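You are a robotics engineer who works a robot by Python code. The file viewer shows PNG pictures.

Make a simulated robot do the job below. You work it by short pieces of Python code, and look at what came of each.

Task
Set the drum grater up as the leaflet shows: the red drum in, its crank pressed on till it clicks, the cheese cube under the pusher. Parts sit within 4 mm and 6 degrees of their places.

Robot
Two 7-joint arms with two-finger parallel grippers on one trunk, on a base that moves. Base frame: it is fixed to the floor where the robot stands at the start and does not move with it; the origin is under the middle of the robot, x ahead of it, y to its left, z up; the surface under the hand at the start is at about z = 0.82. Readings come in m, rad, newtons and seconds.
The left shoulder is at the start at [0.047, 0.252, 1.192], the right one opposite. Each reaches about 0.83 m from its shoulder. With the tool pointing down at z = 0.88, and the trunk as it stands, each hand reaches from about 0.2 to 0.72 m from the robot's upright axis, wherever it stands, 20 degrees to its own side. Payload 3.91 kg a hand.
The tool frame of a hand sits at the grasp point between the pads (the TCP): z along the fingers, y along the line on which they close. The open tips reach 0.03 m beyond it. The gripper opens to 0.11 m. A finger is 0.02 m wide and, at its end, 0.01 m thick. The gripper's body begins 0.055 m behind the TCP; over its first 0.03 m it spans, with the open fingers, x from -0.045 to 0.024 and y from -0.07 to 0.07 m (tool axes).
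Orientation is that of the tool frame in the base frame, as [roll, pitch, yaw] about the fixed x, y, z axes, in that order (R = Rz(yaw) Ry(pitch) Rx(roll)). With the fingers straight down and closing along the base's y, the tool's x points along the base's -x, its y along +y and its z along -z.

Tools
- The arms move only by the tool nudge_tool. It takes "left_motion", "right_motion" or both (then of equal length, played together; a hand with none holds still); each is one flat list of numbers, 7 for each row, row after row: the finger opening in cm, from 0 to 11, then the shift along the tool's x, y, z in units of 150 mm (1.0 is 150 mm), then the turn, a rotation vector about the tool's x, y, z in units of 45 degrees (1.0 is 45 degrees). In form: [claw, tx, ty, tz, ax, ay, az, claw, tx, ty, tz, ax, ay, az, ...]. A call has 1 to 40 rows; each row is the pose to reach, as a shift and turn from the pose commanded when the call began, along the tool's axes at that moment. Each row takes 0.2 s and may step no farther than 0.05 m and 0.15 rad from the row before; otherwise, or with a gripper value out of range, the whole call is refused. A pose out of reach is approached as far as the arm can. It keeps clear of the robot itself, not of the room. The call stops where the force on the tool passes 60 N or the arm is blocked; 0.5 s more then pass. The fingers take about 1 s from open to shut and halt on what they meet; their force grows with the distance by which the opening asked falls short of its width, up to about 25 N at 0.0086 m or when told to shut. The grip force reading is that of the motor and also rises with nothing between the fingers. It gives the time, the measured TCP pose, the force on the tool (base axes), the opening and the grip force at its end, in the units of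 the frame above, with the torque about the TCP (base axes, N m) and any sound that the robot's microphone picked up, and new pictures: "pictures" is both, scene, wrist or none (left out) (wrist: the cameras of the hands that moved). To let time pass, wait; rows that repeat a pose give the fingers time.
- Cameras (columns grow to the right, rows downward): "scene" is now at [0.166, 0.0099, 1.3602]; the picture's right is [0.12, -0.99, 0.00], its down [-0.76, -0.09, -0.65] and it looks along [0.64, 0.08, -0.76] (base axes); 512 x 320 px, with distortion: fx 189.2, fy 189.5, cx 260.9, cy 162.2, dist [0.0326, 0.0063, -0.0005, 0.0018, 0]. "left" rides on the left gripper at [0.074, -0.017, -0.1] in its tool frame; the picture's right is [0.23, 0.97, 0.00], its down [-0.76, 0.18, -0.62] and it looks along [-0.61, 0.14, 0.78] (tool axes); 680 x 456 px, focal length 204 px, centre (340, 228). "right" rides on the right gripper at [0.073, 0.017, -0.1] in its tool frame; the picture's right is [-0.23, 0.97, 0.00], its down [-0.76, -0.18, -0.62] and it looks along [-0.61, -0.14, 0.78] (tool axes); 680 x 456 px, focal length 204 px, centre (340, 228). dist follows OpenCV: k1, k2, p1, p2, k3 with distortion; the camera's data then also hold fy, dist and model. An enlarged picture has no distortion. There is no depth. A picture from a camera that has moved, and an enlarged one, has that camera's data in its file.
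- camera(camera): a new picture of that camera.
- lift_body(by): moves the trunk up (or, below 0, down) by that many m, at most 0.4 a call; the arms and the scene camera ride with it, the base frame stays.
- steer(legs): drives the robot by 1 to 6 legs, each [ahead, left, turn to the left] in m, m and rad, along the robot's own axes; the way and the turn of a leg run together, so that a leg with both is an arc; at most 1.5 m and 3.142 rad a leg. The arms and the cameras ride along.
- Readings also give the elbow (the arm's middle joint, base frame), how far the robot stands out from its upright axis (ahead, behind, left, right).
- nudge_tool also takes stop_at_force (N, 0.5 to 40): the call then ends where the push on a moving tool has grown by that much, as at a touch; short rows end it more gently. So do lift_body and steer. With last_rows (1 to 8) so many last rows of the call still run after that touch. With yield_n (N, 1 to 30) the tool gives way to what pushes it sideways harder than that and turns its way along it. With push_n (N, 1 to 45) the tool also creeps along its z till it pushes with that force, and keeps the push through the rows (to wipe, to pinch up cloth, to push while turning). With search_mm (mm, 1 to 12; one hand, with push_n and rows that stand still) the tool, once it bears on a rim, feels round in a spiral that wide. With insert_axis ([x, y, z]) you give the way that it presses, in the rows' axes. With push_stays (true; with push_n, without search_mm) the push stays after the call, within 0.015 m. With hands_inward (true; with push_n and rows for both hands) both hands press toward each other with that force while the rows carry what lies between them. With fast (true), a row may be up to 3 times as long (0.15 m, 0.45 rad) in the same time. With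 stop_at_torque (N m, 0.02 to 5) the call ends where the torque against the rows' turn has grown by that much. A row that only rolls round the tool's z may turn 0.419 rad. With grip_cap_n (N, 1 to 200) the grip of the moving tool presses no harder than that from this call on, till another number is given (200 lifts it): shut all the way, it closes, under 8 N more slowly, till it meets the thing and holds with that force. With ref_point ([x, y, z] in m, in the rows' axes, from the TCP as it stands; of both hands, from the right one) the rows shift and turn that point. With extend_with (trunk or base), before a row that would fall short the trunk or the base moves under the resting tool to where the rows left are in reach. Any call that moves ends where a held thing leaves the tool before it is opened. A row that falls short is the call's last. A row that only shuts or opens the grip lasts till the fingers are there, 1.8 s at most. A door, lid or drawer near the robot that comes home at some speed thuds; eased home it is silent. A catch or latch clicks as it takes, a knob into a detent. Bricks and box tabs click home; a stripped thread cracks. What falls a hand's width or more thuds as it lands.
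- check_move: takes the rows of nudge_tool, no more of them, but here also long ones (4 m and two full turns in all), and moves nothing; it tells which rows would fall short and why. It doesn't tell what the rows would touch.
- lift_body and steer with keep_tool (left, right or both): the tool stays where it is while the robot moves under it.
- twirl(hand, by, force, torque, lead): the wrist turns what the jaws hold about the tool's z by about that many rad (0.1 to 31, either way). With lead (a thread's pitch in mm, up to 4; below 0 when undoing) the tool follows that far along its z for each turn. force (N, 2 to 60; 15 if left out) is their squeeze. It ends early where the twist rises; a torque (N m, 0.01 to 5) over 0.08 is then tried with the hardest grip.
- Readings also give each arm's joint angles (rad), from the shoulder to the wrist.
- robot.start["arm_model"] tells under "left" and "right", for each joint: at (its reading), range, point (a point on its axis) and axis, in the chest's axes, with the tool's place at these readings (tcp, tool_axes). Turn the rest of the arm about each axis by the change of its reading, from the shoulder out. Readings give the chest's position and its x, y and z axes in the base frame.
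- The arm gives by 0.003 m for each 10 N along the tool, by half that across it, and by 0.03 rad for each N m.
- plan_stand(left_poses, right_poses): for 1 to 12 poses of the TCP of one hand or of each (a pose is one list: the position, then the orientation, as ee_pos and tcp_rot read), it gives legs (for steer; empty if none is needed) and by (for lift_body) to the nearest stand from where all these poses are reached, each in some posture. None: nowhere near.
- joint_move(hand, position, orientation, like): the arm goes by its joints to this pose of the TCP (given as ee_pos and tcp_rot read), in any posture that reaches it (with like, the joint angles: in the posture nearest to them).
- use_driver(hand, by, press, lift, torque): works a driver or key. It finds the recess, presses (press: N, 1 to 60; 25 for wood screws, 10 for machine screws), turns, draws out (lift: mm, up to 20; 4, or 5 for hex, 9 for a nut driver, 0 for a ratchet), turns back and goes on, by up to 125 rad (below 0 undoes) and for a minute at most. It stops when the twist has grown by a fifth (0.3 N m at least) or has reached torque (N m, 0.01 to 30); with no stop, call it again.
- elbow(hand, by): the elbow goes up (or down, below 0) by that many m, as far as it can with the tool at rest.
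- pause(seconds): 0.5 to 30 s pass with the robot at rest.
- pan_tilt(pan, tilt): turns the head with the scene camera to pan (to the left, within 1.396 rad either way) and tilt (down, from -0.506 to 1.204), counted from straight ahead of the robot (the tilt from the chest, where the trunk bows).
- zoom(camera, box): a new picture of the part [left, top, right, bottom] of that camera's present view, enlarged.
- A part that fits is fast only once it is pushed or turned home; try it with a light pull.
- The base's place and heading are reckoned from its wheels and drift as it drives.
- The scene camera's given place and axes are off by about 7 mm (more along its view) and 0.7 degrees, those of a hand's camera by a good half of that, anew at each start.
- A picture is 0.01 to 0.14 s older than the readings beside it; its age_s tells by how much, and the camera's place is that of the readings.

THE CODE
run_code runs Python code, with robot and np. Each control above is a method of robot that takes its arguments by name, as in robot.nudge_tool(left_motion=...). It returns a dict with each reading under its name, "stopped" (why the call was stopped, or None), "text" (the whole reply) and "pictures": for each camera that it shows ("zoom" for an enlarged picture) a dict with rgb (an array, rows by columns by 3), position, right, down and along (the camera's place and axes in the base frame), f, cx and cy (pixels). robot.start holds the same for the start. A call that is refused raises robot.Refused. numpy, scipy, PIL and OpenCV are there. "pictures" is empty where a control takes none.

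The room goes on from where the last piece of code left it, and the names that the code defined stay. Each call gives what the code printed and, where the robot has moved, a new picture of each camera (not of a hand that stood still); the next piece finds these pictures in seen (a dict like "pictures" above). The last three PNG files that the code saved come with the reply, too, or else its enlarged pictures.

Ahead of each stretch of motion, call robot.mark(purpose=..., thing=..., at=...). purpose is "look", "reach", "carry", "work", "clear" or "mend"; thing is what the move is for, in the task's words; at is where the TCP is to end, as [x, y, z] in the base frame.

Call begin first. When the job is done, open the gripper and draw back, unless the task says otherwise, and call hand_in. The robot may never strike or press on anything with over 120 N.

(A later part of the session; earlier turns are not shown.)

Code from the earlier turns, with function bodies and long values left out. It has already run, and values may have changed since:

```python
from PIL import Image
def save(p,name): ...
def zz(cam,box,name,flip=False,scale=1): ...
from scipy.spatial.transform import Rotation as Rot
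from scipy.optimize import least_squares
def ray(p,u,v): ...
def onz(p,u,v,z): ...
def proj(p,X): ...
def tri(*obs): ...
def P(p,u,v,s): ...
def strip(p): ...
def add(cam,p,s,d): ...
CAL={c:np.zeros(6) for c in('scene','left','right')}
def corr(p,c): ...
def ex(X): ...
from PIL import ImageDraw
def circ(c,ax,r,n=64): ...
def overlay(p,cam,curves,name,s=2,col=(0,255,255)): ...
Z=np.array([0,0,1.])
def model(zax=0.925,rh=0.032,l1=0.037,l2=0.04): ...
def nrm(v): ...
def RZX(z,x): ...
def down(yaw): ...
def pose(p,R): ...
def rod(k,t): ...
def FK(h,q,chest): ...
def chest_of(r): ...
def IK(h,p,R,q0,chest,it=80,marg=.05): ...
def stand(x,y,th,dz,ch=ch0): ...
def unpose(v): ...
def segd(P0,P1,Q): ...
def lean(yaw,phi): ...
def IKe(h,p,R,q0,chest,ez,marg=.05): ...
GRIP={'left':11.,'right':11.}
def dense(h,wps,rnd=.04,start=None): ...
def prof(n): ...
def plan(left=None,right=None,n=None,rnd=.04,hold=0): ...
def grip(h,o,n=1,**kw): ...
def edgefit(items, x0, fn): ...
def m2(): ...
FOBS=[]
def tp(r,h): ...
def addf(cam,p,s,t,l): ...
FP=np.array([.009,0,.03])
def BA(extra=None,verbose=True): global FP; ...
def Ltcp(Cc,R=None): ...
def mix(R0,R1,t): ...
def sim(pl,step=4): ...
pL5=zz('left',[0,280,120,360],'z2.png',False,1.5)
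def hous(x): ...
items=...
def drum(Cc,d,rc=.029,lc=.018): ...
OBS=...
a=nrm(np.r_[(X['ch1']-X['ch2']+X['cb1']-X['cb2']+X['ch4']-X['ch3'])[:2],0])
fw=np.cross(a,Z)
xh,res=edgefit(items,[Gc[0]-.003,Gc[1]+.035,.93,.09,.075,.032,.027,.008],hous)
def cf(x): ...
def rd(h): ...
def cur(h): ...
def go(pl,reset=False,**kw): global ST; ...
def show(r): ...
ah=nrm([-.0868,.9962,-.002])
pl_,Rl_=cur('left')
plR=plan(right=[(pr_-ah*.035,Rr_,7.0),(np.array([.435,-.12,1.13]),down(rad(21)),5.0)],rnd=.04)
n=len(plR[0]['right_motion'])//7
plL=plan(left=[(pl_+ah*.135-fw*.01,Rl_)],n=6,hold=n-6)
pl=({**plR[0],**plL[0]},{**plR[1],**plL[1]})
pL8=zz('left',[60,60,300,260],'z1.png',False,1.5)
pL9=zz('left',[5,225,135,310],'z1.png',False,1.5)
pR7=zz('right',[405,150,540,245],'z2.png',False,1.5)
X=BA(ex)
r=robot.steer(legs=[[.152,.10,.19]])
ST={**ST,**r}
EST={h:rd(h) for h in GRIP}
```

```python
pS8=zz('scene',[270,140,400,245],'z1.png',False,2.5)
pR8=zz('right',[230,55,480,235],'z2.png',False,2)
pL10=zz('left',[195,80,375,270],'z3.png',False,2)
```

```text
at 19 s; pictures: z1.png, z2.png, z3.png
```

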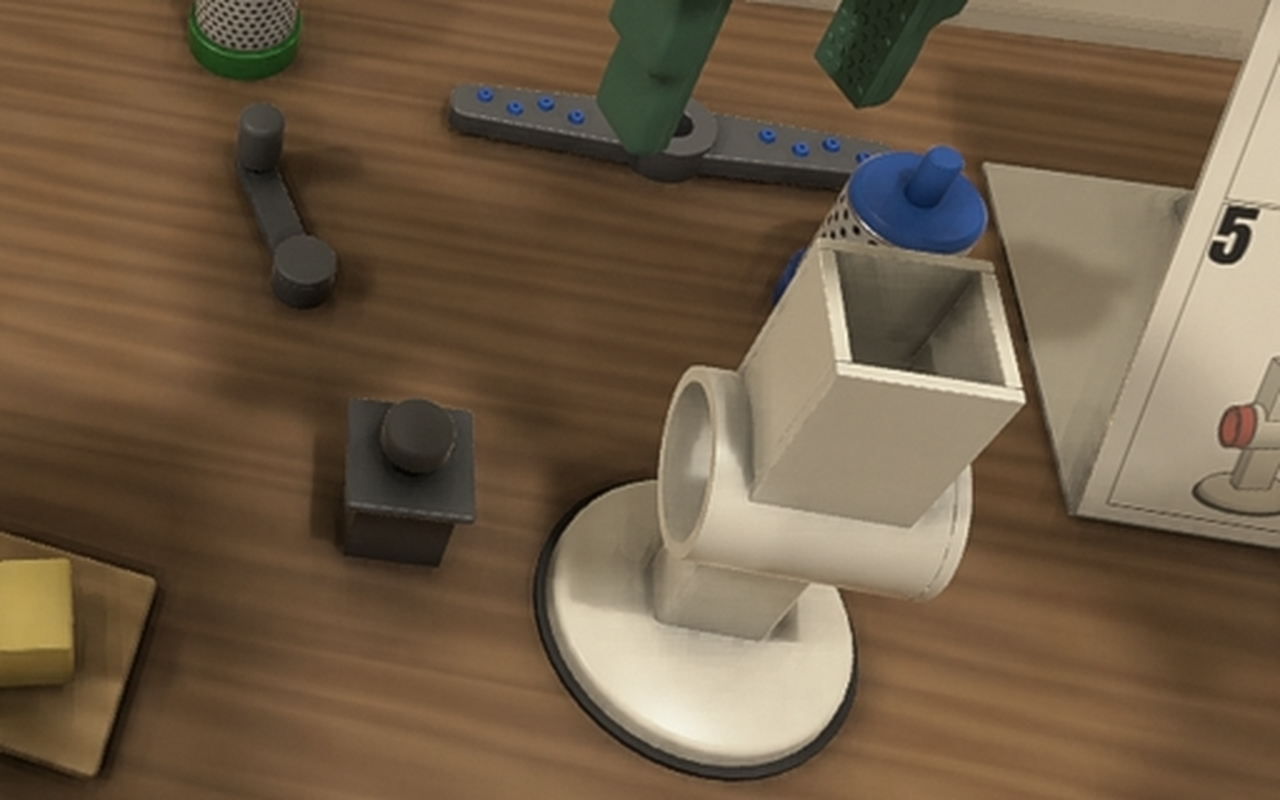

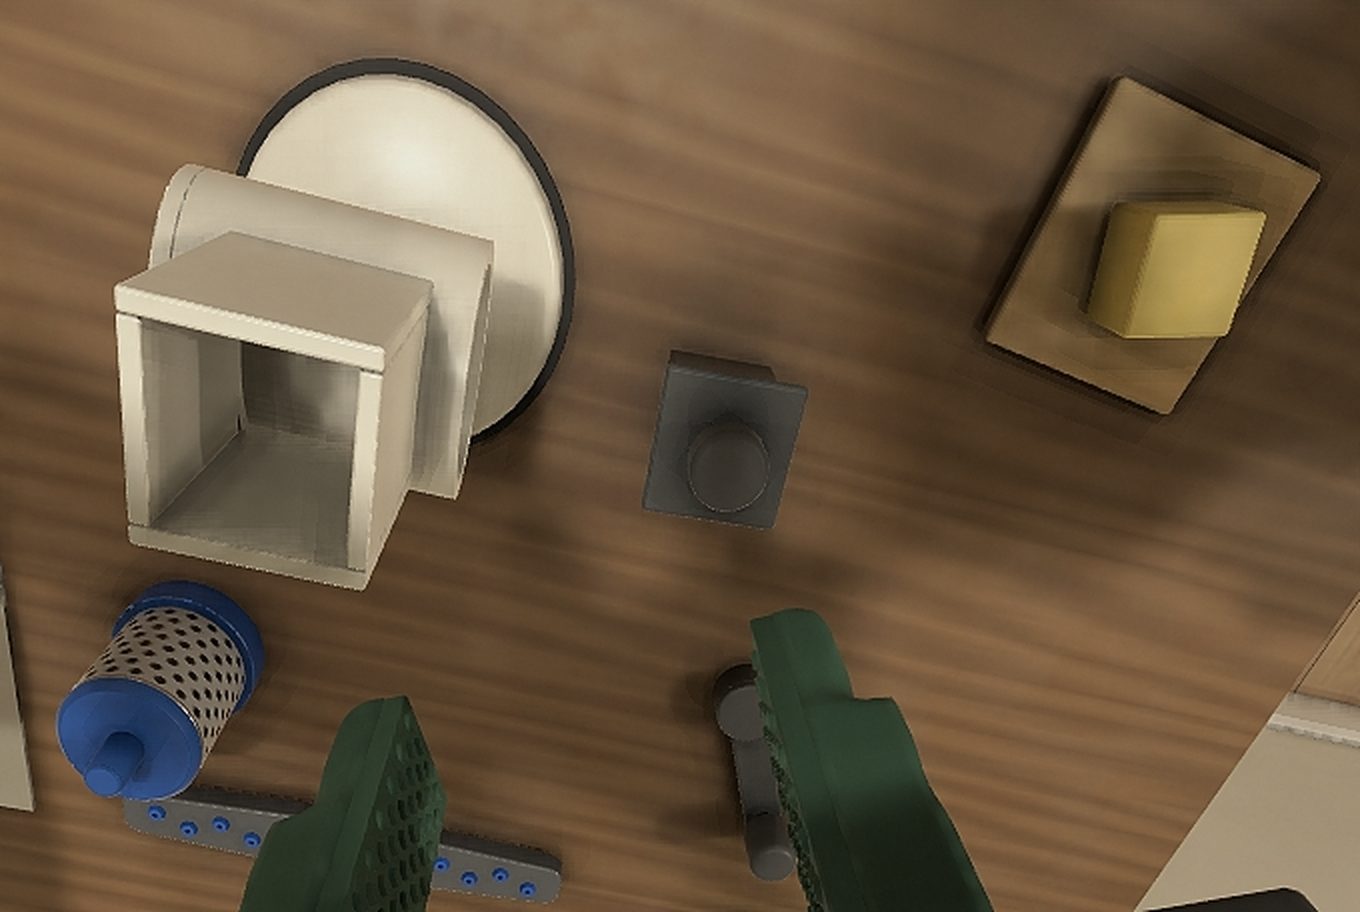

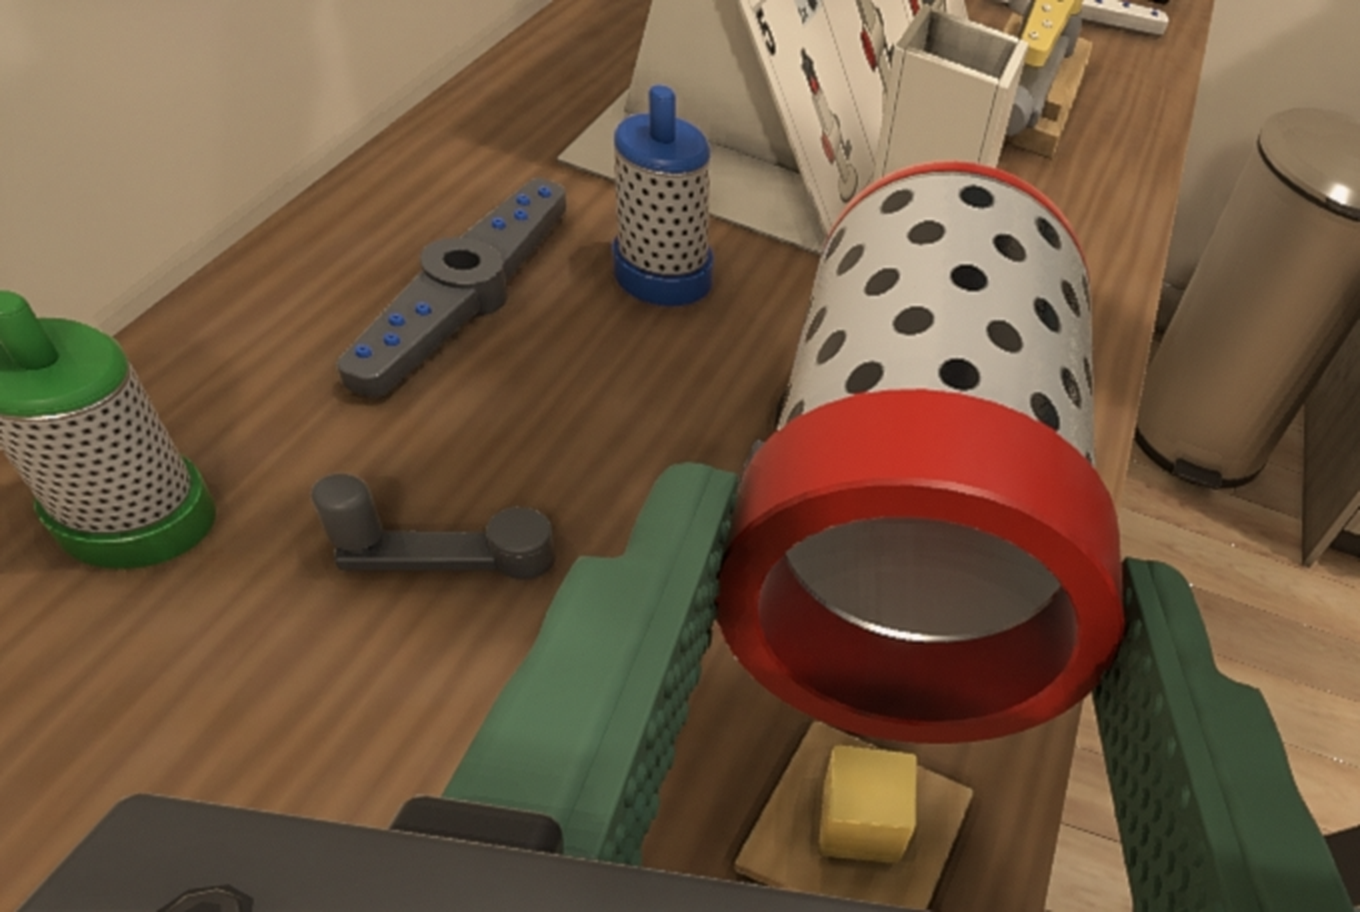

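```python
NOLD=len(OBS);NFOLD=len(FOBS)
add('scene',pS8,2.5,dict(ch1=(835,375),ch2=(1025,402),ch3=(992,262),ch4=(819,239),cb1=(750,501),cb2=(911,526),co1=(655,620),co2=(765,640),lf=(1069,514),bsp=(944,160),d1=(485,94),d2=(515,107),d3=(546,102),d4=(577,116),e1=(768,133),e2=(801,148),e3=(832,143),hub=(304,261),knob=(261,120),puk=(417,428),pu1=(346,504),pu2=(475,517),pu3=(472,410),pu4=(349,398),pb1=(344,555),pb2=(439,566),b2=(96,776),b3=(156,579),c2=(74,650),c3=(70,558)))
add('right',pR8,2,dict(ch1=(385,351),ch2=(114,288),ch3=(129,542),ch4=(365,590),cb1=(432,281),cb2=(231,232),bsp=(102,781),d1=(527,891),d2=(500,877),d3=(469,881),d4=(440,866),e1=(252,842),e2=(220,826),e3=(188,831),e4=(156,815),knob=(772,862),puk=(730,474),pu1=(807,390),pu2=(667,368),pu3=(643,509),pu4=(773,528),b1=(1320,177),b2=(1125,77),b3=(989,343),b4=(1167,413),c1=(1266,213),c2=(1158,213),c3=(1127,338),c4=(1229,335)))
add('left',pL10,2,dict(ch1=(1009,88),ch2=(1027,40),ch3=(926,7),ch4=(896,47),bsp=(661,93),d1=(363,350),d2=(392,338),d3=(397,318),d4=(423,307),e1=(498,222),e2=(521,214),e3=(523,199),e4=(544,190),hub=(519,532),knob=(338,491),b2=(972,792),c2=(917,753),c3=(832,746),c4=(825,816),c1=(914,824)))
OLDKEY={(o[0],)+tuple(np.round(o[1]['position'],4)) for o in OBS[:NOLD]}
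def key(c,p): return (c,)+tuple(np.round(p['position'],4))
PN={};ODO=np.zeros(3);cams=['scene','left','right']
def corr2(p,c,C=None,pn=None,odo=None):
    k=key(c,p);q=corr(p,CAL[c] if C is None else C)
    pn=PN.get(k,np.zeros(6)) if pn is None else pn;odo=ODO if odo is None else odo
    R=np.c_[q['right'],q['down'],q['along']];t=q['position'];piv=t+(R@[0,.02,.12] if c!='scene' else 0)
    Rn=Rot.from_rotvec(pn[3:]).as_matrix();R=Rn@R;t=piv+Rn@(t-piv)+pn[:3]
    if k in OLDKEY:
        Ro=rod(Z,odo[2]);R=Ro@R;t=Ro@t+[odo[0],odo[1],0]
    q['position']=t;q['right'],q['down'],q['along']=R.T;return q
def BA2(extra=None,verbose=True,only=None):
    global FP,ODO,X
    ids=sorted({o[4] for o in OBS}); ids=[i for i in ids if len({key(o[0],o[1]) for o in OBS if o[4]==i})>1]
    X0=np.array([X[i] if i in X else tri(*[(corr2(o[1],o[0]),o[2],o[3]) for o in OBS if o[4]==i])[0] for i in ids])
    obs=[o for o in OBS if o[4] in ids];keys=sorted({key(o[0],o[1]) for o in obs})
    grp={}
    for o in obs: grp.setdefault((key(o[0],o[1]),o[1]['f'],o[1]['cx']),[]).append(o)
    grp=[(g[0][0],g[0][1],keys.index(k[0]),np.array([[o[2],o[3]] for o in g]),[ids.index(o[4]) for o in g]) for k,g in grp.items()]
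    sig=np.array([[.004,.004,.006,.007,.007,.007],[.0025,.0025,.003,.004,.004,.004],[.0025,.0025,.003,.004,.004,.004]]);nk=len(keys)
    def f(x,split=False):
        C=x[:18].reshape(3,6);fp=x[18:21];odo=x[21:24];pn=x[24:24+6*nk].reshape(-1,6);XX=x[24+6*nk:].reshape(-1,3)
        r=[(C/sig).ravel(),(fp-[.009,0,.03])/[.002,.001,.001],odo/[.008,.008,.015],(pn/[.001,.001,.001,.0025,.0025,.0025]).ravel()]
        ro=[(proj(corr2(p,c,C[cams.index(c)],pn[ki],odo),XX[ii])-uv) for c,p,ki,uv,ii in grp]
        rf=[(proj(corr(p,C[cams.index(c)]),t+R@[sx*fp[0],sy*(o/2+fp[1]),fp[2]])[0]-[u,v])/(2. if c!='scene' else 3.) for c,p,u,v,(t,R,o),sx,sy in FOBS]
        if split: return ro,rf
        r+=[w.ravel()/.8 for w in ro]+rf
        if extra: r.append(np.array(extra(dict(zip(ids,XX)))))
        return np.concatenate(r)
    s=least_squares(f,np.r_[np.concatenate([CAL[c] for c in cams]),FP,ODO,np.concatenate([PN.get(k,np.zeros(6)) for k in keys]),X0.ravel()],loss='soft_l1',f_scale=2,x_scale='jac',max_nfev=25)
    for i,c in enumerate(cams): CAL[c]=s.x[6*i:6*i+6]
    FP=s.x[18:21];ODO=s.x[21:24]
    for i,k in enumerate(keys): PN[k]=s.x[24+6*i:30+6*i]
    X=dict(zip(ids,s.x[24+6*nk:].reshape(-1,3)))
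    if verbose:
        print(CAL,FP,ODO);ro,rf=f(s.x,True);rs={i:[] for i in ids}
        for g,w in zip(grp,ro):
            for ii,ww in zip(g[4],w): rs[ids[ii]].append(g[0][0]+str(round(float(np.linalg.norm(ww)),1)))
        for i in ids:
            if only is None or i in only: print(i,X[i],' '.join(rs[i]))
        print('fingers',np.concatenate(rf).round(1))
        for k in keys: print(k[0],np.array(k[1:]),PN[k])
    return X
def ex2(X):
    e=ex(X)
    for a_,b in [('ch2','ch3'),('ch3','ch4'),('pu2','pu3'),('pu3','pu4'),('d1','e3')]: e.append((X[a_][2]-X[b][2])/.0007)
    return e
import time;t0=time.time();X=BA2(ex2);print(time.time()-t0)
```

```text
{'scene': array([-0.0009, -0.0088, -0.0033,  0.0008, -0.0106,  0.0092]), 'left': array([ 0.0024, -0.002 , -0.0002, -0.0017,  0.0041, -0.0017]), 'right': array([ 0.003 ,  0.0027, -0.0076,  0.0015,  0.0036,  0.0019])} [0.0096 0.0004 0.0285] [-0.0004 -0.0014  0.0003]
b1 [0.4751 0.2858 0.8245] s0.2 l0.6 r0.2 r0.7
b2 [0.4732 0.2072 0.8249] s0.5 l0.8 r0.4 s0.6 r0.9 l0.9
b3 [0.5524 0.2064 0.825 ] s0.4 l1.0 r0.2 s0.6 r1.5
bsp [ 0.7671 -0.0569  0.9269] l0.3 s0.2 l0.6 s0.5 r0.5 l0.4
c1 [0.4918 0.2555 0.861 ] s0.7 l2.0 r0.2 r0.4 l0.6
c2 [0.5023 0.2234 0.861 ] s3.1 l1.1 r0.9 s0.6 r0.5 l0.6
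c3 [0.5346 0.2357 0.8607] s1.0 l1.0 r0.6 s0.6 r0.3 l0.8
c4 [0.5238 0.2674 0.8607] s1.2 l0.0 r0.6 r0.6 l1.4
cb1 [0.5719 0.0233 0.9555] s0.1 r1.0 r0.7 l1.5 l1.2 s0.3 r0.9
cb2 [ 0.5765 -0.0229  0.9558] s0.6 r0.6 r0.2 l0.2 l0.8 s0.6 r0.6
ch1 [0.5713 0.0243 1.029 ] r0.9 l0.6 s2.4 l2.1 s1.2 r0.8 l0.3
ch2 [ 0.5765 -0.0229  1.0288] r0.9 l0.8 s0.2 l0.5 s0.3 r0.2 l1.8
ch3 [ 0.6229 -0.0183  1.029 ] r0.3 l0.7 s0.8 l0.8 s0.8 r0.7 l1.2
ch4 [0.6182 0.0287 1.0291] l0.2 s0.5 l0.7 s0.4 r0.6 l0.4
co1 [0.5843 0.0199 0.8389] s1.3 r0.7 r0.6 s0.6
co2 [ 0.5875 -0.0181  0.8404] s0.9 r0.5 r0.5 s0.6
d1 [0.8404 0.1149 0.838 ] l0.5 s0.3 l0.4 s0.3 r0.1 l0.1
d2 [0.8351 0.0998 0.8386] l1.0 s0.1 l0.7 s0.2 r0.4 l0.2
d3 [0.8423 0.0855 0.8387] s0.1 l0.5 s0.4 r0.5 l0.2
d4 [0.838  0.0705 0.8385] l0.9 s0.2 l0.3 s0.2 r0.2 l0.1
e1 [ 0.8516 -0.0185  0.8387] s0.4 r0.2 l0.1
e2 [ 0.8467 -0.0339  0.8384] s0.2 r0.1 l0.2
e3 [ 0.8546 -0.0482  0.8381] s0.3 r0.3 l0.2
e4 [ 0.8491 -0.0626  0.8392] r0.1 l0.1
hub [0.7137 0.1807 0.8371] s0.4 l0.4 l0.1 l0.1 s0.1 l0.5
knob [0.7731 0.2155 0.8595] s0.5 l2.0 l0.6 s0.5 r1.7 l0.9
lf [ 0.6876 -0.1423  0.8231] s1.1 r0.8 l0.4 r0.4 s1.1
pb1 [0.5855 0.1364 0.8221] s0.5 l0.2 r0.4 r0.7 s0.4
pb2 [0.5915 0.0998 0.8216] s0.5 l0.9 r0.8 r1.4 s0.4
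pu1 [0.5798 0.1404 0.8727] s1.0 l1.3 r0.6 r0.4 s0.8 r1.1
pu2 [0.5874 0.0944 0.8726] s0.1 l0.3 r1.1 s1.1 r1.4
pu3 [0.6333 0.1015 0.8727] s0.5 r0.3
pu4 [0.6253 0.1479 0.8726] s0.5 r0.4
puk [0.6064 0.1212 0.895 ] s1.2 l2.9 l0.4 r2.4 s1.2 r0.6
sp [ 0.5593 -0.1659  0.9284] s0.7 r0.1 l0.4 r0.0
fingers [ 0.2 -2.  -0.6 -0.9 -1.  -1.6 -0.5  0.7 -0.9  1.4 -0.9 -1.5  1.6  0.   0.5 -0.3  2.8  1.1  1.1  1.1  0.8  1.1  0.   0.  -0.5  0.4 -0.1 -0.3]
left [0.312  0.1803 1.293 ] [ 0.0007 -0.0006 -0.0003  0.0011 -0.001   0.0003]
left [0.4061 0.2686 1.2048] [ 0.0002  0.0008 -0.0015 -0.001   0.0007  0.0026]
left [0.4264 0.1985 1.2072] [-0.0006 -0.0001 -0.0001  0.0003  0.0007 -0.0029]
left [0.4959 0.4499 1.2033] [-0.0004  0.0003 -0.0006  0.0013 -0.0006 -0.    ]
right [ 0.3505 -0.0686  1.2773] [ 0.      0.0003  0.0003 -0.0001  0.0015 -0.0004]
right [ 0.3609 -0.1297  1.2292] [-0.     -0.0005  0.0002 -0.     -0.0002 -0.0004]
right [ 0.4871 -0.1645  1.0694] [-0.0001  0.0004  0.0011  0.001   0.0006  0.    ]
right [0.5222 0.0471 1.229 ] [-0.0001 -0.0004  0.0004  0.001  -0.0006  0.0012]
scene [0.166  0.0099 1.3602] [-0.0001 -0.      0.0002  0.0008  0.0005  0.0006]
scene [0.1664 0.0098 1.3597] [-0.     -0.0002 -0.0002 -0.     -0.0001  0.0001]
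scene [0.3049 0.1504 1.3596] [ 0.0005  0.0001  0.0003  0.0002 -0.0006 -0.0014]
14.819692611694336
at 19 s; pictures: none, as the robot has not moved
```

```python
def overlay(p,cam,curves,name,s=2,col=(0,255,255)):
    im=Image.fromarray(p['rgb']);im=im.resize((int(im.width*s),int(im.height*s)),Image.LANCZOS);d=ImageDraw.Draw(im);q=corr2(p,cam)
    for c in curves:
        uv=(proj(q,c)+.5)*s-.5
        if len(uv)==1: d.ellipse([uv[0,0]-2,uv[0,1]-2,uv[0,0]+2,uv[0,1]+2],outline=col)
        else: d.line([tuple(x) for x in uv],fill=col,width=1)
    im.save(name)
def edgefit(items,x0,fn,prior=None):
    its=[(corr2(p,cam),s,i,np.array(uv,float)) for cam,p,s,i,uv in items];x0=np.array(x0,float)
    def f(dx):
        x=x0+dx*.001;cs=fn(x);r=[]
        for q,s,i,uv in its:
            c=(proj(q,cs[i])+.5)*s-.5
            for w in uv:
                A_,B_=c[:-1],c[1:];d=B_-A_;t=np.clip(((w-A_)*d).sum(1)/np.maximum((d*d).sum(1),1e-9),0,1);v=w-(A_+t[:,None]*d);k=np.argmin((v*v).sum(1))
                r.append(np.sign(d[k,0]*v[k,1]-d[k,1]*v[k,0])*np.linalg.norm(v[k]))
        if prior is not None: r+=list(dx*.001/np.array(prior))
        return np.array(r)
    s=least_squares(f,np.zeros(len(x0)),diff_step=None,loss='soft_l1',f_scale=2);return x0+s.x*.001,np.round(s.fun,1)
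items2=items+[('left',pL8,1.5,1,[(559,375),(590,352),(650,375),(684,420),(660,436),(600,420)]),('scene',pS8,2.5,1,[(697,381),(714,430),(705,500),(680,543),(664,490),(672,420)]),('scene',pS8,2.5,0,[(697,366),(658,480),(678,559)]),('right',pR8,2,0,[(494,245),(456,498)])]
xh,res=edgefit(items2,xh,hous);print(xh,res)
Gc=(X['ch1']+X['ch2']+X['ch3']+X['ch4'])/4
print(Gc,[np.arctan2(-v[0],v[1]) for v in(X['ch1']-X['ch2'],X['cb1']-X['cb2'],X['ch4']-X['ch3'],np.cross(Z,X['ch3']-X['ch2']),np.cross(Z,X['ch4']-X['ch1']),X['co1']-X['co2'])])
def hubm(x): return [circ([x[0],x[1],x[2]],Z,x[3]),circ([x[0],x[1],x[4]],Z,x[3]),circ([x[0],x[1],X['hub'][2]],Z,x[3]-.001)]
xb,res=edgefit([('left',pL5,1.5,0,[(789,250),(770,305),(720,352),(650,386),(600,390)]),('left',pL5,1.5,1,[(859,280),(840,330),(790,372),(700,404)]),('left',pL9,1.5,0,[(885,285),(860,330),(810,363),(770,372)]),('left',pL9,1.5,1,[(935,315),(910,362),(860,392)]),('scene',pS8,2.5,1,[(303,307),(280,296),(328,295)]),('scene',pS8,2.5,0,[(273,266),(336,266)])],[.7137,.1807,.834,.013,.821],hubm,prior=[.001,.001,.002,.002,.001]);print(xb,res)
overlay(pL9,'left',hubm(xb),'z1.png',1.5);overlay(pS8,'scene',hubm(xb)+hous(xh),'z2.png',2.5)
e=nrm(np.r_[(X['knob']-X['hub'])[:2],0]);Hh=np.r_[X['hub'][:2],0];RC=RZX(-Z,-e)
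ch=chest_of(ST);chute=np.array([np.r_[Gc[:2],z]+.024*(i*a+j*fw) for i in(-1,0,1) for j in(-1,0,1) for z in(1.029,.98)])
qn=np.array(ST['right_joint angles'])
for z in(1.0,.93,.853):
    q,er,pts=IK('right',Hh+Z*z,RC,qn,ch);print(z,round(er,4),q.round(2),pts[3].round(3),round(segd(pts[3],pts[5],chute),3))
    for ez in(1.18,1.22,1.26):
        q,er,pts=IKe('right',Hh+Z*z,RC,qn,ch,ez);print('   ',ez,round(er,4),q.round(2),pts[3].round(3),round(segd(pts[3],pts[5],chute),3),round(segd(pts[1],pts[3],chute),3))
```

```text
[0.5951 0.0367 0.9329 0.0884 0.0731 0.0322 0.0269 0.0086] [ 1.3  1.6  0.4  0.2 -0.1 -0.8 -3.7 -1.9 -0.9 -1.4  5.   3.4  1.1 -1.  -0.2 -0.1 -2.2  1.1  0.9 -0.8  0.7  1.6 -0.6 -0.8 -1.4  3.  -2.3  3.8  0.1
 -1.6  4.3  0.8 -3.3 -0.5 -0.4  1.1 -4.8  3.6  1.3  0.9 -1.   1.4  0.4  2.3 -4.4 -4.7  0.2  1.4  0.3 -0.3 -1.   0.2 -0.3  1.  -0.6  1.3  2.2]
[0.5972 0.003  1.029 ] [np.float64(0.10909014090483937), np.float64(0.09977476732247245), np.float64(0.09946497151648451), np.float64(0.09896960293306134), np.float64(0.09314274231745391), np.float64(0.08365375656531047)]
[0.7133 0.1805 0.8348 0.0141 0.8189] [-0.6 -0.8 -1.   1.   0.2 -0.   2.2 -0.7 -1.2  0.3  0.4  1.8  0.2  0.6  0.6 -0.3 -3.2 -4.7 -1.3  0.1  1.1 -0.4 -0.2  0.4  0.5 -2.1]
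1.0 0.0 [ 1.92  0.16 -1.56  1.15 -1.58  1.58 -2.5 ] [ 0.567 -0.091  1.189] 0.16
    1.18 0.0 [ 1.89  0.16 -1.5   1.15 -1.63  1.61 -2.5 ] [ 0.567 -0.091  1.18 ] 0.153 0.166
    1.22 0.0 [ 2.04  0.15 -1.76  1.15 -1.41  1.46 -2.51] [ 0.566 -0.088  1.22 ] 0.178 0.202
    1.26 0.0 [ 2.18  0.1  -2.02  1.15 -1.16  1.3  -2.55] [ 0.558 -0.076  1.26 ] 0.197 0.237
0.93 0.0001 [ 1.82  0.15 -1.61  1.12 -1.65  1.48 -2.51] [ 0.565 -0.088  1.152] 0.109
    1.18 0.0 [ 1.92  0.13 -1.79  1.12 -1.49  1.37 -2.51] [ 0.566 -0.084  1.18 ] 0.124 0.163
    1.22 0.0 [ 2.06  0.08 -2.06  1.12 -1.23  1.21 -2.55] [ 0.563 -0.069  1.22 ] 0.144 0.197
    1.26 0.0 [ 2.21 -0.03 -2.37  1.12 -0.89  1.04 -2.65] [ 0.55 -0.04  1.26] 0.163 0.232
0.853 0.0 [ 1.7   0.11 -1.65  1.02 -1.72  1.36 -2.56] [ 0.555 -0.075  1.112] 0.053
    1.18 0.0 [ 1.95  0.01 -2.18  1.02 -1.2   1.07 -2.59] [ 0.56  -0.049  1.18 ] 0.092 0.154
    1.22 0.0 [ 2.08 -0.11 -2.52  1.02 -0.8   0.91 -2.72] [ 0.549 -0.016  1.215] 0.113 0.188
    1.26 0.0 [ 2.08 -0.11 -2.52  1.02 -0.8   0.91 -2.72] [ 0.549 -0.016  1.215] 0.113 0.188
at 19 s; pictures: z1.png, z2.png
```

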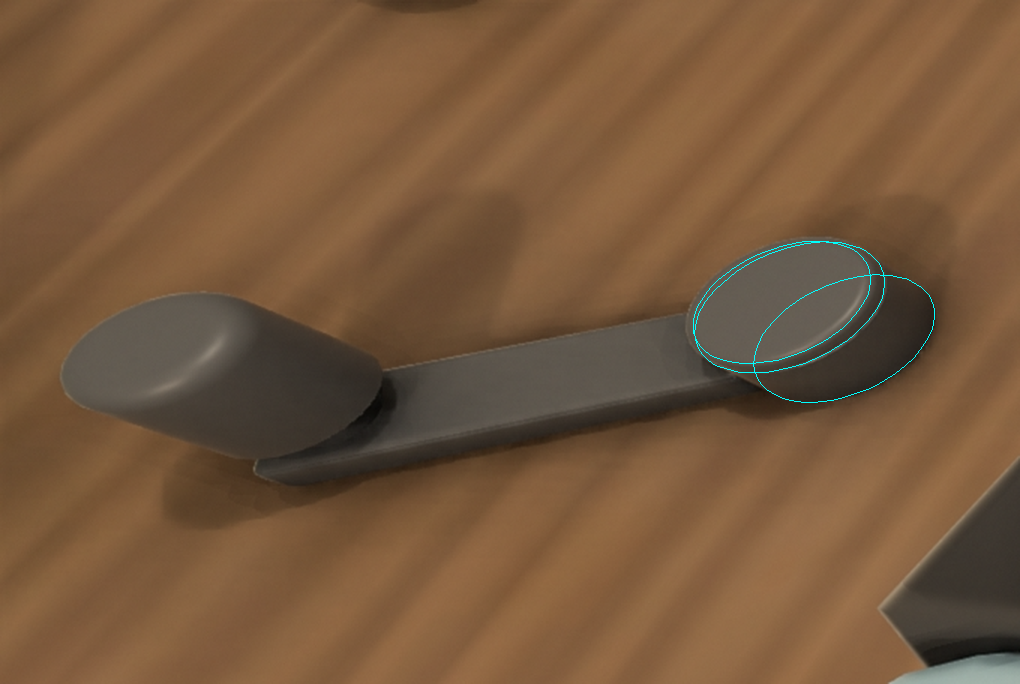

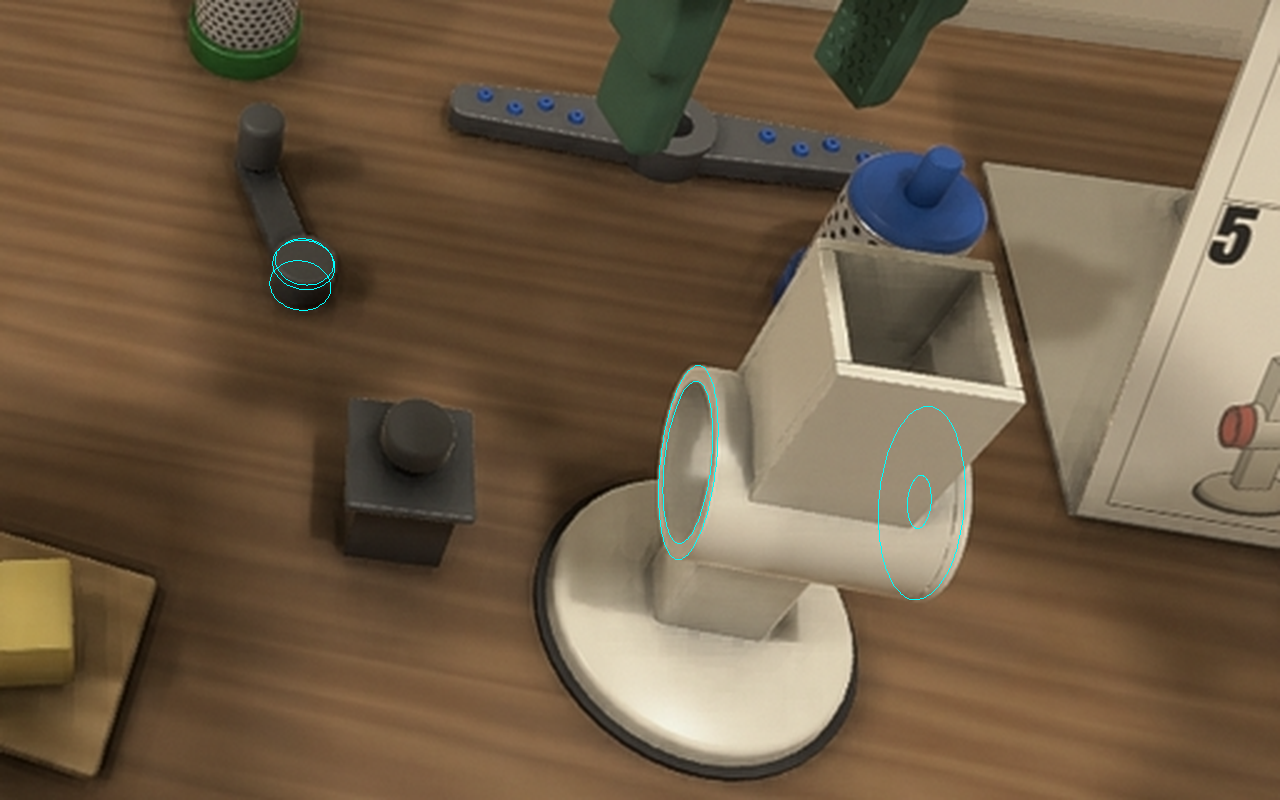

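```python
def handpts(p,R,o=.05):
    L=[[x,y,z] for x in(-.045,.024) for y in(-.07,0,.07) for z in(-.055,-.085,-.115)]+[[x,s*(o/2+.012),.03] for x in(-.01,.01) for s in(-1,1)]+[[x,y,z] for x in(.06,.10) for y in(-.035,.035) for z in(-.085,-.125)]
    return p+np.array(L)@R.T
def boxd(Pts,c,half,ax):
    d=np.abs((Pts-c)@ax)-half;return np.linalg.norm(np.maximum(d,0),axis=1).min()
AX=np.c_[fw,a,Z]
def clear(p,R,o=.05):
    Pn=handpts(p,R,o)
    return dict(chute=round(boxd(Pn,np.r_[Gc[:2],.98],np.array([.024,.024,.049]),AX),3),hous=round(boxd(Pn,np.r_[Gc[:2],.933],np.array([.032,.039,.032]),AX),3),push=round(boxd(Pn,np.r_[X['puk'][:2],.858],np.array([.025,.025,.037]),AX),3))
qt,er,pts=IKe('right',Hh+Z*.945,RC,qn,ch,1.262);print(qt,er,pts[3])
for t in np.linspace(0,1,6):
    p,R,pts,_=FK('right',qn+(qt-qn)*t,ch);print(round(t,1),p.round(3),clear(p,R),round(segd(pts[3],pts[5],chute),3))
q=qt
for z in(.92,.89,.854):
    q,er,pts=IK('right',Hh+Z*z,RC,q,ch);print(z,q.round(2),pts[3].round(3),round(segd(pts[3],pts[5],chute),3),clear(Hh+Z*z,RC))
```

```text
[ 2.2063  0.0058 -2.2968  1.1334 -0.9499  1.0887 -2.6261] 2.5117371368687815e-10 [ 0.5521 -0.0495  1.262 ]
0.0 [0.593 0.072 1.128] {'chute': np.float64(0.069), 'hous': np.float64(0.133), 'push': np.float64(0.203)} 0.262
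0.2 [0.601 0.11  1.084] {'chute': np.float64(0.051), 'hous': np.float64(0.093), 'push': np.float64(0.157)} 0.236
0.4 [0.615 0.14  1.04 ] {'chute': np.float64(0.073), 'hous': np.float64(0.072), 'push': np.float64(0.11)} 0.208
0.6 [0.637 0.16  0.998] {'chute': np.float64(0.076), 'hous': np.float64(0.08), 'push': np.float64(0.073)} 0.186
0.8 [0.67  0.173 0.964] {'chute': np.float64(0.069), 'hous': np.float64(0.101), 'push': np.float64(0.06)} 0.173
1.0 [0.714 0.181 0.945] {'chute': np.float64(0.075), 'hous': np.float64(0.087), 'push': np.float64(0.085)} 0.17
0.92 [ 2.16 -0.01 -2.31  1.11 -0.97  1.06 -2.63] [ 0.554 -0.045  1.247] 0.152 {'chute': np.float64(0.075), 'hous': np.float64(0.071), 'push': np.float64(0.083)}
0.89 [ 2.1  -0.02 -2.33  1.08 -0.98  1.02 -2.63] [ 0.556 -0.04   1.227] 0.13 {'chute': np.float64(0.075), 'hous': np.float64(0.059), 'push': np.float64(0.081)}
0.854 [ 2.02 -0.04 -2.35  1.02 -1.    0.98 -2.64] [ 0.555 -0.033  1.2  ] 0.104 {'chute': np.float64(0.075), 'hous': np.float64(0.058), 'push': np.float64(0.045)}
at 19 s; pictures: none, as the robot has not moved
```

```python
robot.mark(purpose='reach',thing='crank',at=list(map(float,Hh+Z*.854)))
v=pose(Hh+Z*.945,RC)
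r=robot.joint_move(hand='right',position=v[:3],orientation=v[3:],like=[float(x) for x in qt]);ST={**ST,**r};show(r)
EST['right']=((rd('right')[0]+Hh+Z*.945)/2,mix(rd('right')[1],RC,.5))
pR9=zz('right',[250,90,450,260],'z1.png',False,1.5)
```

```text
stopped: None
clock: 21.7
left_ee_pos: [0.497, 0.3707, 1.1051]
left_tcp_rot: [3.141, -1.276, -1.302]
left_contact_force: [-0.7, 0.3, -0.1]
left_wrist_torque: [0.0, 0.0, -0.01]
left_opening: 0.0569
left_finger_force: 24.8
left_joint angles: [1.583, 1.358, -1.297, 2.154, 2.616, -0.74, 1.887]
left_elbow: [0.1773, 0.6996, 1.1651]
right_ee_pos: [0.7139, 0.1802, 0.9445]
right_tcp_rot: [3.14, -0.001, -2.609]
right_contact_force: [-1.0, 0.2, -0.2]
right_wrist_torque: [0.01, -0.02, 0.02]
right_opening: 0.0505
right_finger_force: 0.0
right_joint angles: [2.173, 0.024, -2.243, 1.124, -1.011, 1.119, -2.613]
right_elbow: [0.5545, -0.0537, 1.254]
robot x, y, heading: [0.1421, 0.1135, 0.176]
at 22 s; pictures: scene, right, z1.png
```

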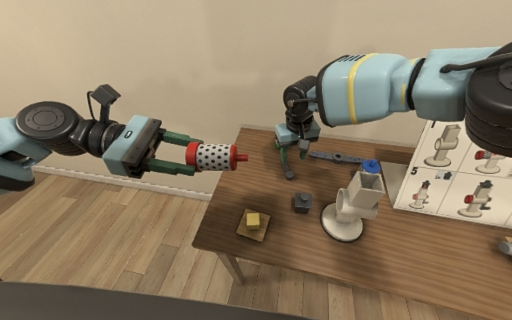

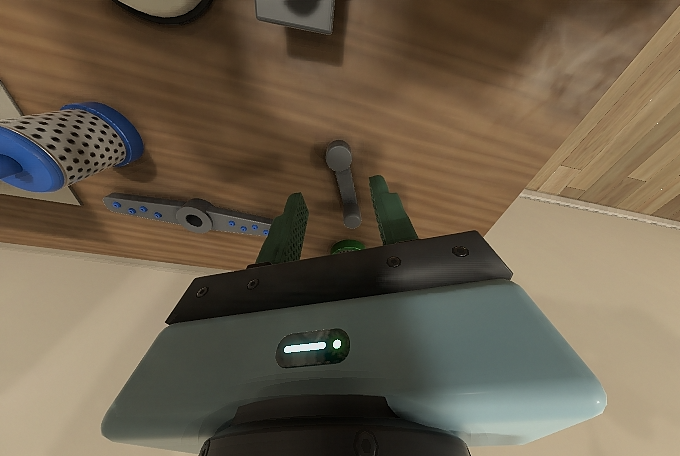

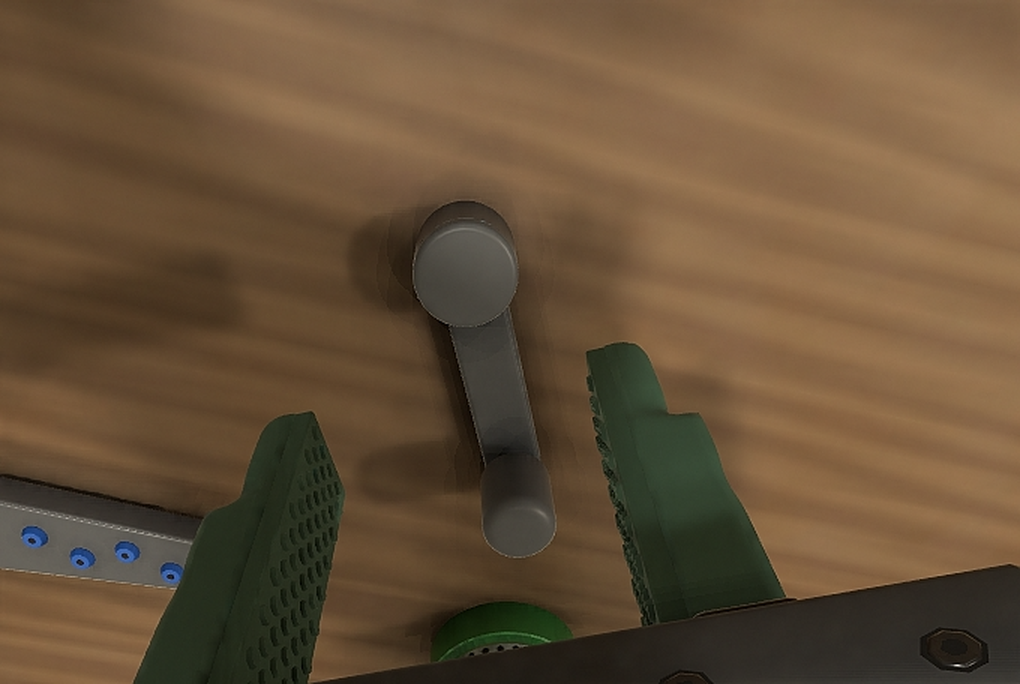

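```python
add('right',pR9,1.5,dict(hub=(465,276),knob=(520,527),d4=(34,540),d3=(82,562),d2=(126,554),d1=(171,577)))
addf('right',pR9,1.5,tp(ST,'right'),[(586,352,1,1),(313,412,1,-1),(344,492,-1,-1)])
X=BA2(ex2,only=['hub','knob','d1','d4','pb1','ch1'])
print(onz(corr2(pR9,'right'),*P(pR9,465,276,1.5)[1:],X['hub'][2]))
```

```text
{'scene': array([-0.0007, -0.0091, -0.0036, -0.0001, -0.0112,  0.0079]), 'left': array([ 0.0024, -0.0018, -0.0002, -0.0006,  0.0041, -0.0031]), 'right': array([ 0.0029,  0.0034, -0.0079,  0.0024,  0.0038,  0.0012])} [0.0095 0.0004 0.0284] [-0.0005 -0.0021  0.0016]
ch1 [0.5713 0.0244 1.0291] r1.0 l0.6 s2.4 l2.1 s1.2 r0.8 l0.3
d1 [0.8404 0.1154 0.8378] l0.5 s0.3 l0.6 s0.3 r0.1 l0.2 r1.0
d4 [0.8377 0.0712 0.8383] l0.9 s0.1 l0.3 s0.3 r0.4 l0.1 r0.3
hub [0.713  0.1811 0.837 ] s0.5 l0.3 l0.0 l0.1 s0.0 l0.4 r0.2
knob [0.7721 0.2161 0.8595] s0.4 l1.9 l0.8 s0.3 r1.6 l0.8 r1.2
pb1 [0.5851 0.1365 0.822 ] s0.5 l0.2 r0.4 r0.7 s0.4
fingers [ 0.  -1.6 -0.5 -0.9 -1.  -1.5 -0.5  0.2 -0.7  0.6 -0.7 -2.8  2.  -0.9  1.3 -1.3  2.8  1.2  1.   1.3  0.8  1.1  0.1  0.1 -0.5  0.4 -0.1 -0.3 -0.9
  2.  -0.5  1.4 -0.1  1.9]
left [0.312  0.1803 1.293 ] [ 0.0007 -0.0005 -0.0002  0.0014 -0.0011  0.0001]
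left [0.4061 0.2686 1.2048] [ 0.0001  0.0006 -0.0016 -0.0015  0.0007  0.0029]
left [0.4264 0.1985 1.2072] [-0.0006 -0.0002  0.      0.0001  0.0009 -0.0028]
left [0.4959 0.4499 1.2033] [-0.0009  0.0005 -0.0007  0.0014 -0.      0.0007]
right [ 0.3505 -0.0686  1.2773] [ 0.      0.0004  0.0002 -0.0002  0.0015 -0.0002]
right [ 0.3609 -0.1297  1.2292] [-0.0001 -0.0005  0.0001 -0.0002 -0.     -0.0003]
right [ 0.4871 -0.1645  1.0694] [-0.0001  0.0005  0.0008  0.0008  0.0006  0.0002]
right [0.5222 0.0471 1.229 ] [-0.0004 -0.0001  0.      0.001  -0.0002  0.0027]
right [0.6414 0.1564 1.045 ] [ 0.001  -0.0005  0.0008  0.0005  0.0001 -0.0029]
scene [0.166  0.0099 1.3602] [-0.     -0.0001  0.0002  0.0009  0.0005  0.0002]
scene [0.1664 0.0098 1.3597] [ 0.     -0.0003 -0.0002 -0.0002 -0.0002 -0.0001]
scene [0.3049 0.1504 1.3596] [ 0.0003  0.0002  0.0003  0.0002 -0.0003 -0.0007]
[0.713 0.181 0.837]
at 22 s; pictures: none, as the robot has not moved
```

```python
e=nrm(np.r_[(X['knob']-X['hub'])[:2],0]);Hh=np.r_[X['hub'][:2],0];RC=RZX(-Z,-e);print(np.degrees(np.arctan2(e[1],e[0])))
EST['right']=(np.array([.7143,.1802,.9450]),EST['right'][1])
r=go(plan(right=[(Hh+Z*.8535,RC,4.2)],n=5),pictures='wrist')
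pR10=zz('right',[250,120,450,290],'z1.png',False,1.5)
_,_,pts,_=FK('right',ST['right_joint angles'],chest_of(ST));print(segd(pts[3],pts[5],chute))
```

```text
30.66784966746249
left read-pred [-0.0014 -0.0005  0.0015] [-0.001 -0.002  0.001]
right read-pred [-0.0009 -0.0008  0.0015] [-0.001 -0.002 -0.002]
stopped: None
clock: 23.3
left_ee_pos: [0.4971, 0.371, 1.1048]
left_tcp_rot: [3.141, -1.276, -1.3]
left_contact_force: [-0.6, 1.3, 0.7]
left_wrist_torque: [0.05, 0.0, 0.01]
left_opening: 0.0569
left_finger_force: 24.5
left_joint angles: [1.588, 1.36, -1.295, 2.157, 2.616, -0.742, 1.892]
left_elbow: [0.1808, 0.6966, 1.1642]
right_ee_pos: [0.7121, 0.1803, 0.855]
right_tcp_rot: [-3.14, 0.001, -2.608]
right_contact_force: [0.0, 0.3, -0.4]
right_wrist_torque: [0.01, 0.01, 0.0]
right_opening: 0.0424
right_finger_force: 0.0
right_joint angles: [1.96, 0.016, -2.185, 1.026, -1.197, 1.072, -2.59]
right_elbow: [0.5604, -0.0517, 1.1829]
robot x, y, heading: [0.1421, 0.1135, 0.176]
0.09296837875803288
at 23 s; pictures: scene, right, z1.png
```

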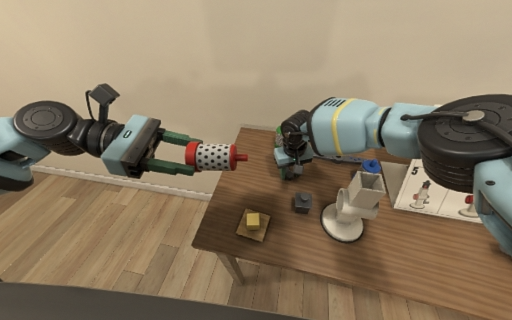

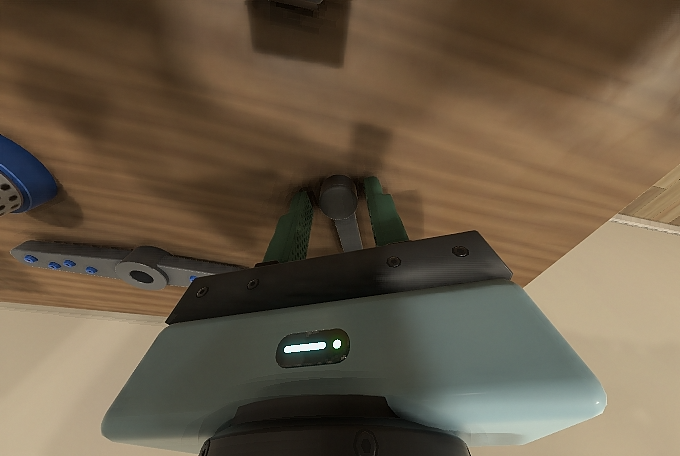

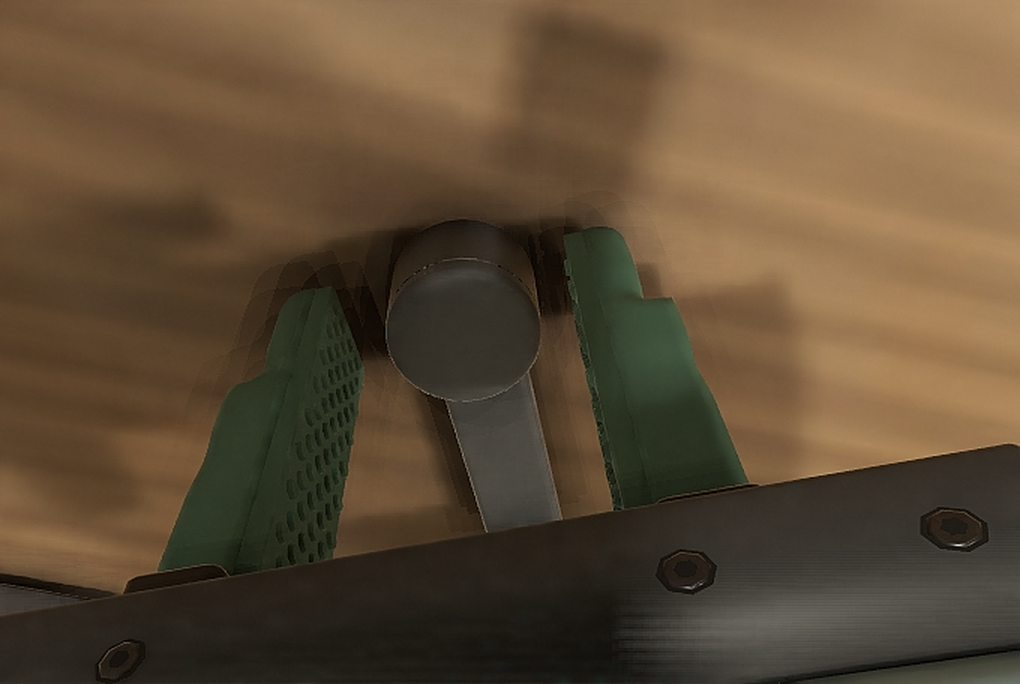

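```python
r=grip('right',0,pictures='wrist')
pR11=zz('right',[270,140,410,260],'z1.png',False,1.5);TR11=rd('right')
_,_,pts,_=FK('right',ST['right_joint angles'],chest_of(ST));print(segd(pts[3],pts[5],chute))
print(xh)
```

```text
left read-pred [-0.0011 -0.0005  0.001 ] [-0.    -0.001  0.001]
right read-pred [-0.0008 -0.      0.0026] [-0.001 -0.001 -0.001]
stopped: None
clock: 23.9
left_ee_pos: [0.497, 0.3709, 1.1047]
left_tcp_rot: [3.141, -1.276, -1.3]
left_contact_force: [0.0, 0.6, 0.7]
left_mean force: [0.2, -0.35, 0.0]
left_wrist_torque: [0.07, 0.04, -0.02]
left_opening: 0.0569
left_finger_force: 24.7
left_joint angles: [1.588, 1.36, -1.295, 2.157, 2.616, -0.742, 1.892]
left_elbow: [0.1808, 0.6966, 1.1642]
right_ee_pos: [0.7119, 0.1808, 0.8565]
right_tcp_rot: [-3.14, 0.001, -2.608]
right_contact_force: [-1.2, -0.2, 0.1]
right_mean force: [0.12, 0.04, -0.05]
right_wrist_torque: [-0.01, 0.0, -0.01]
right_opening: 0.0272
right_finger_force: 25.5
right_joint angles: [1.96, 0.014, -2.183, 1.025, -1.197, 1.072, -2.588]
right_elbow: [0.5604, -0.0517, 1.1829]
robot x, y, heading: [0.1421, 0.1135, 0.176]
0.09351022022492801
[0.5951 0.0367 0.9329 0.0884 0.0731 0.0322 0.0269 0.0086]
at 24 s; pictures: scene, right, z1.png
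```

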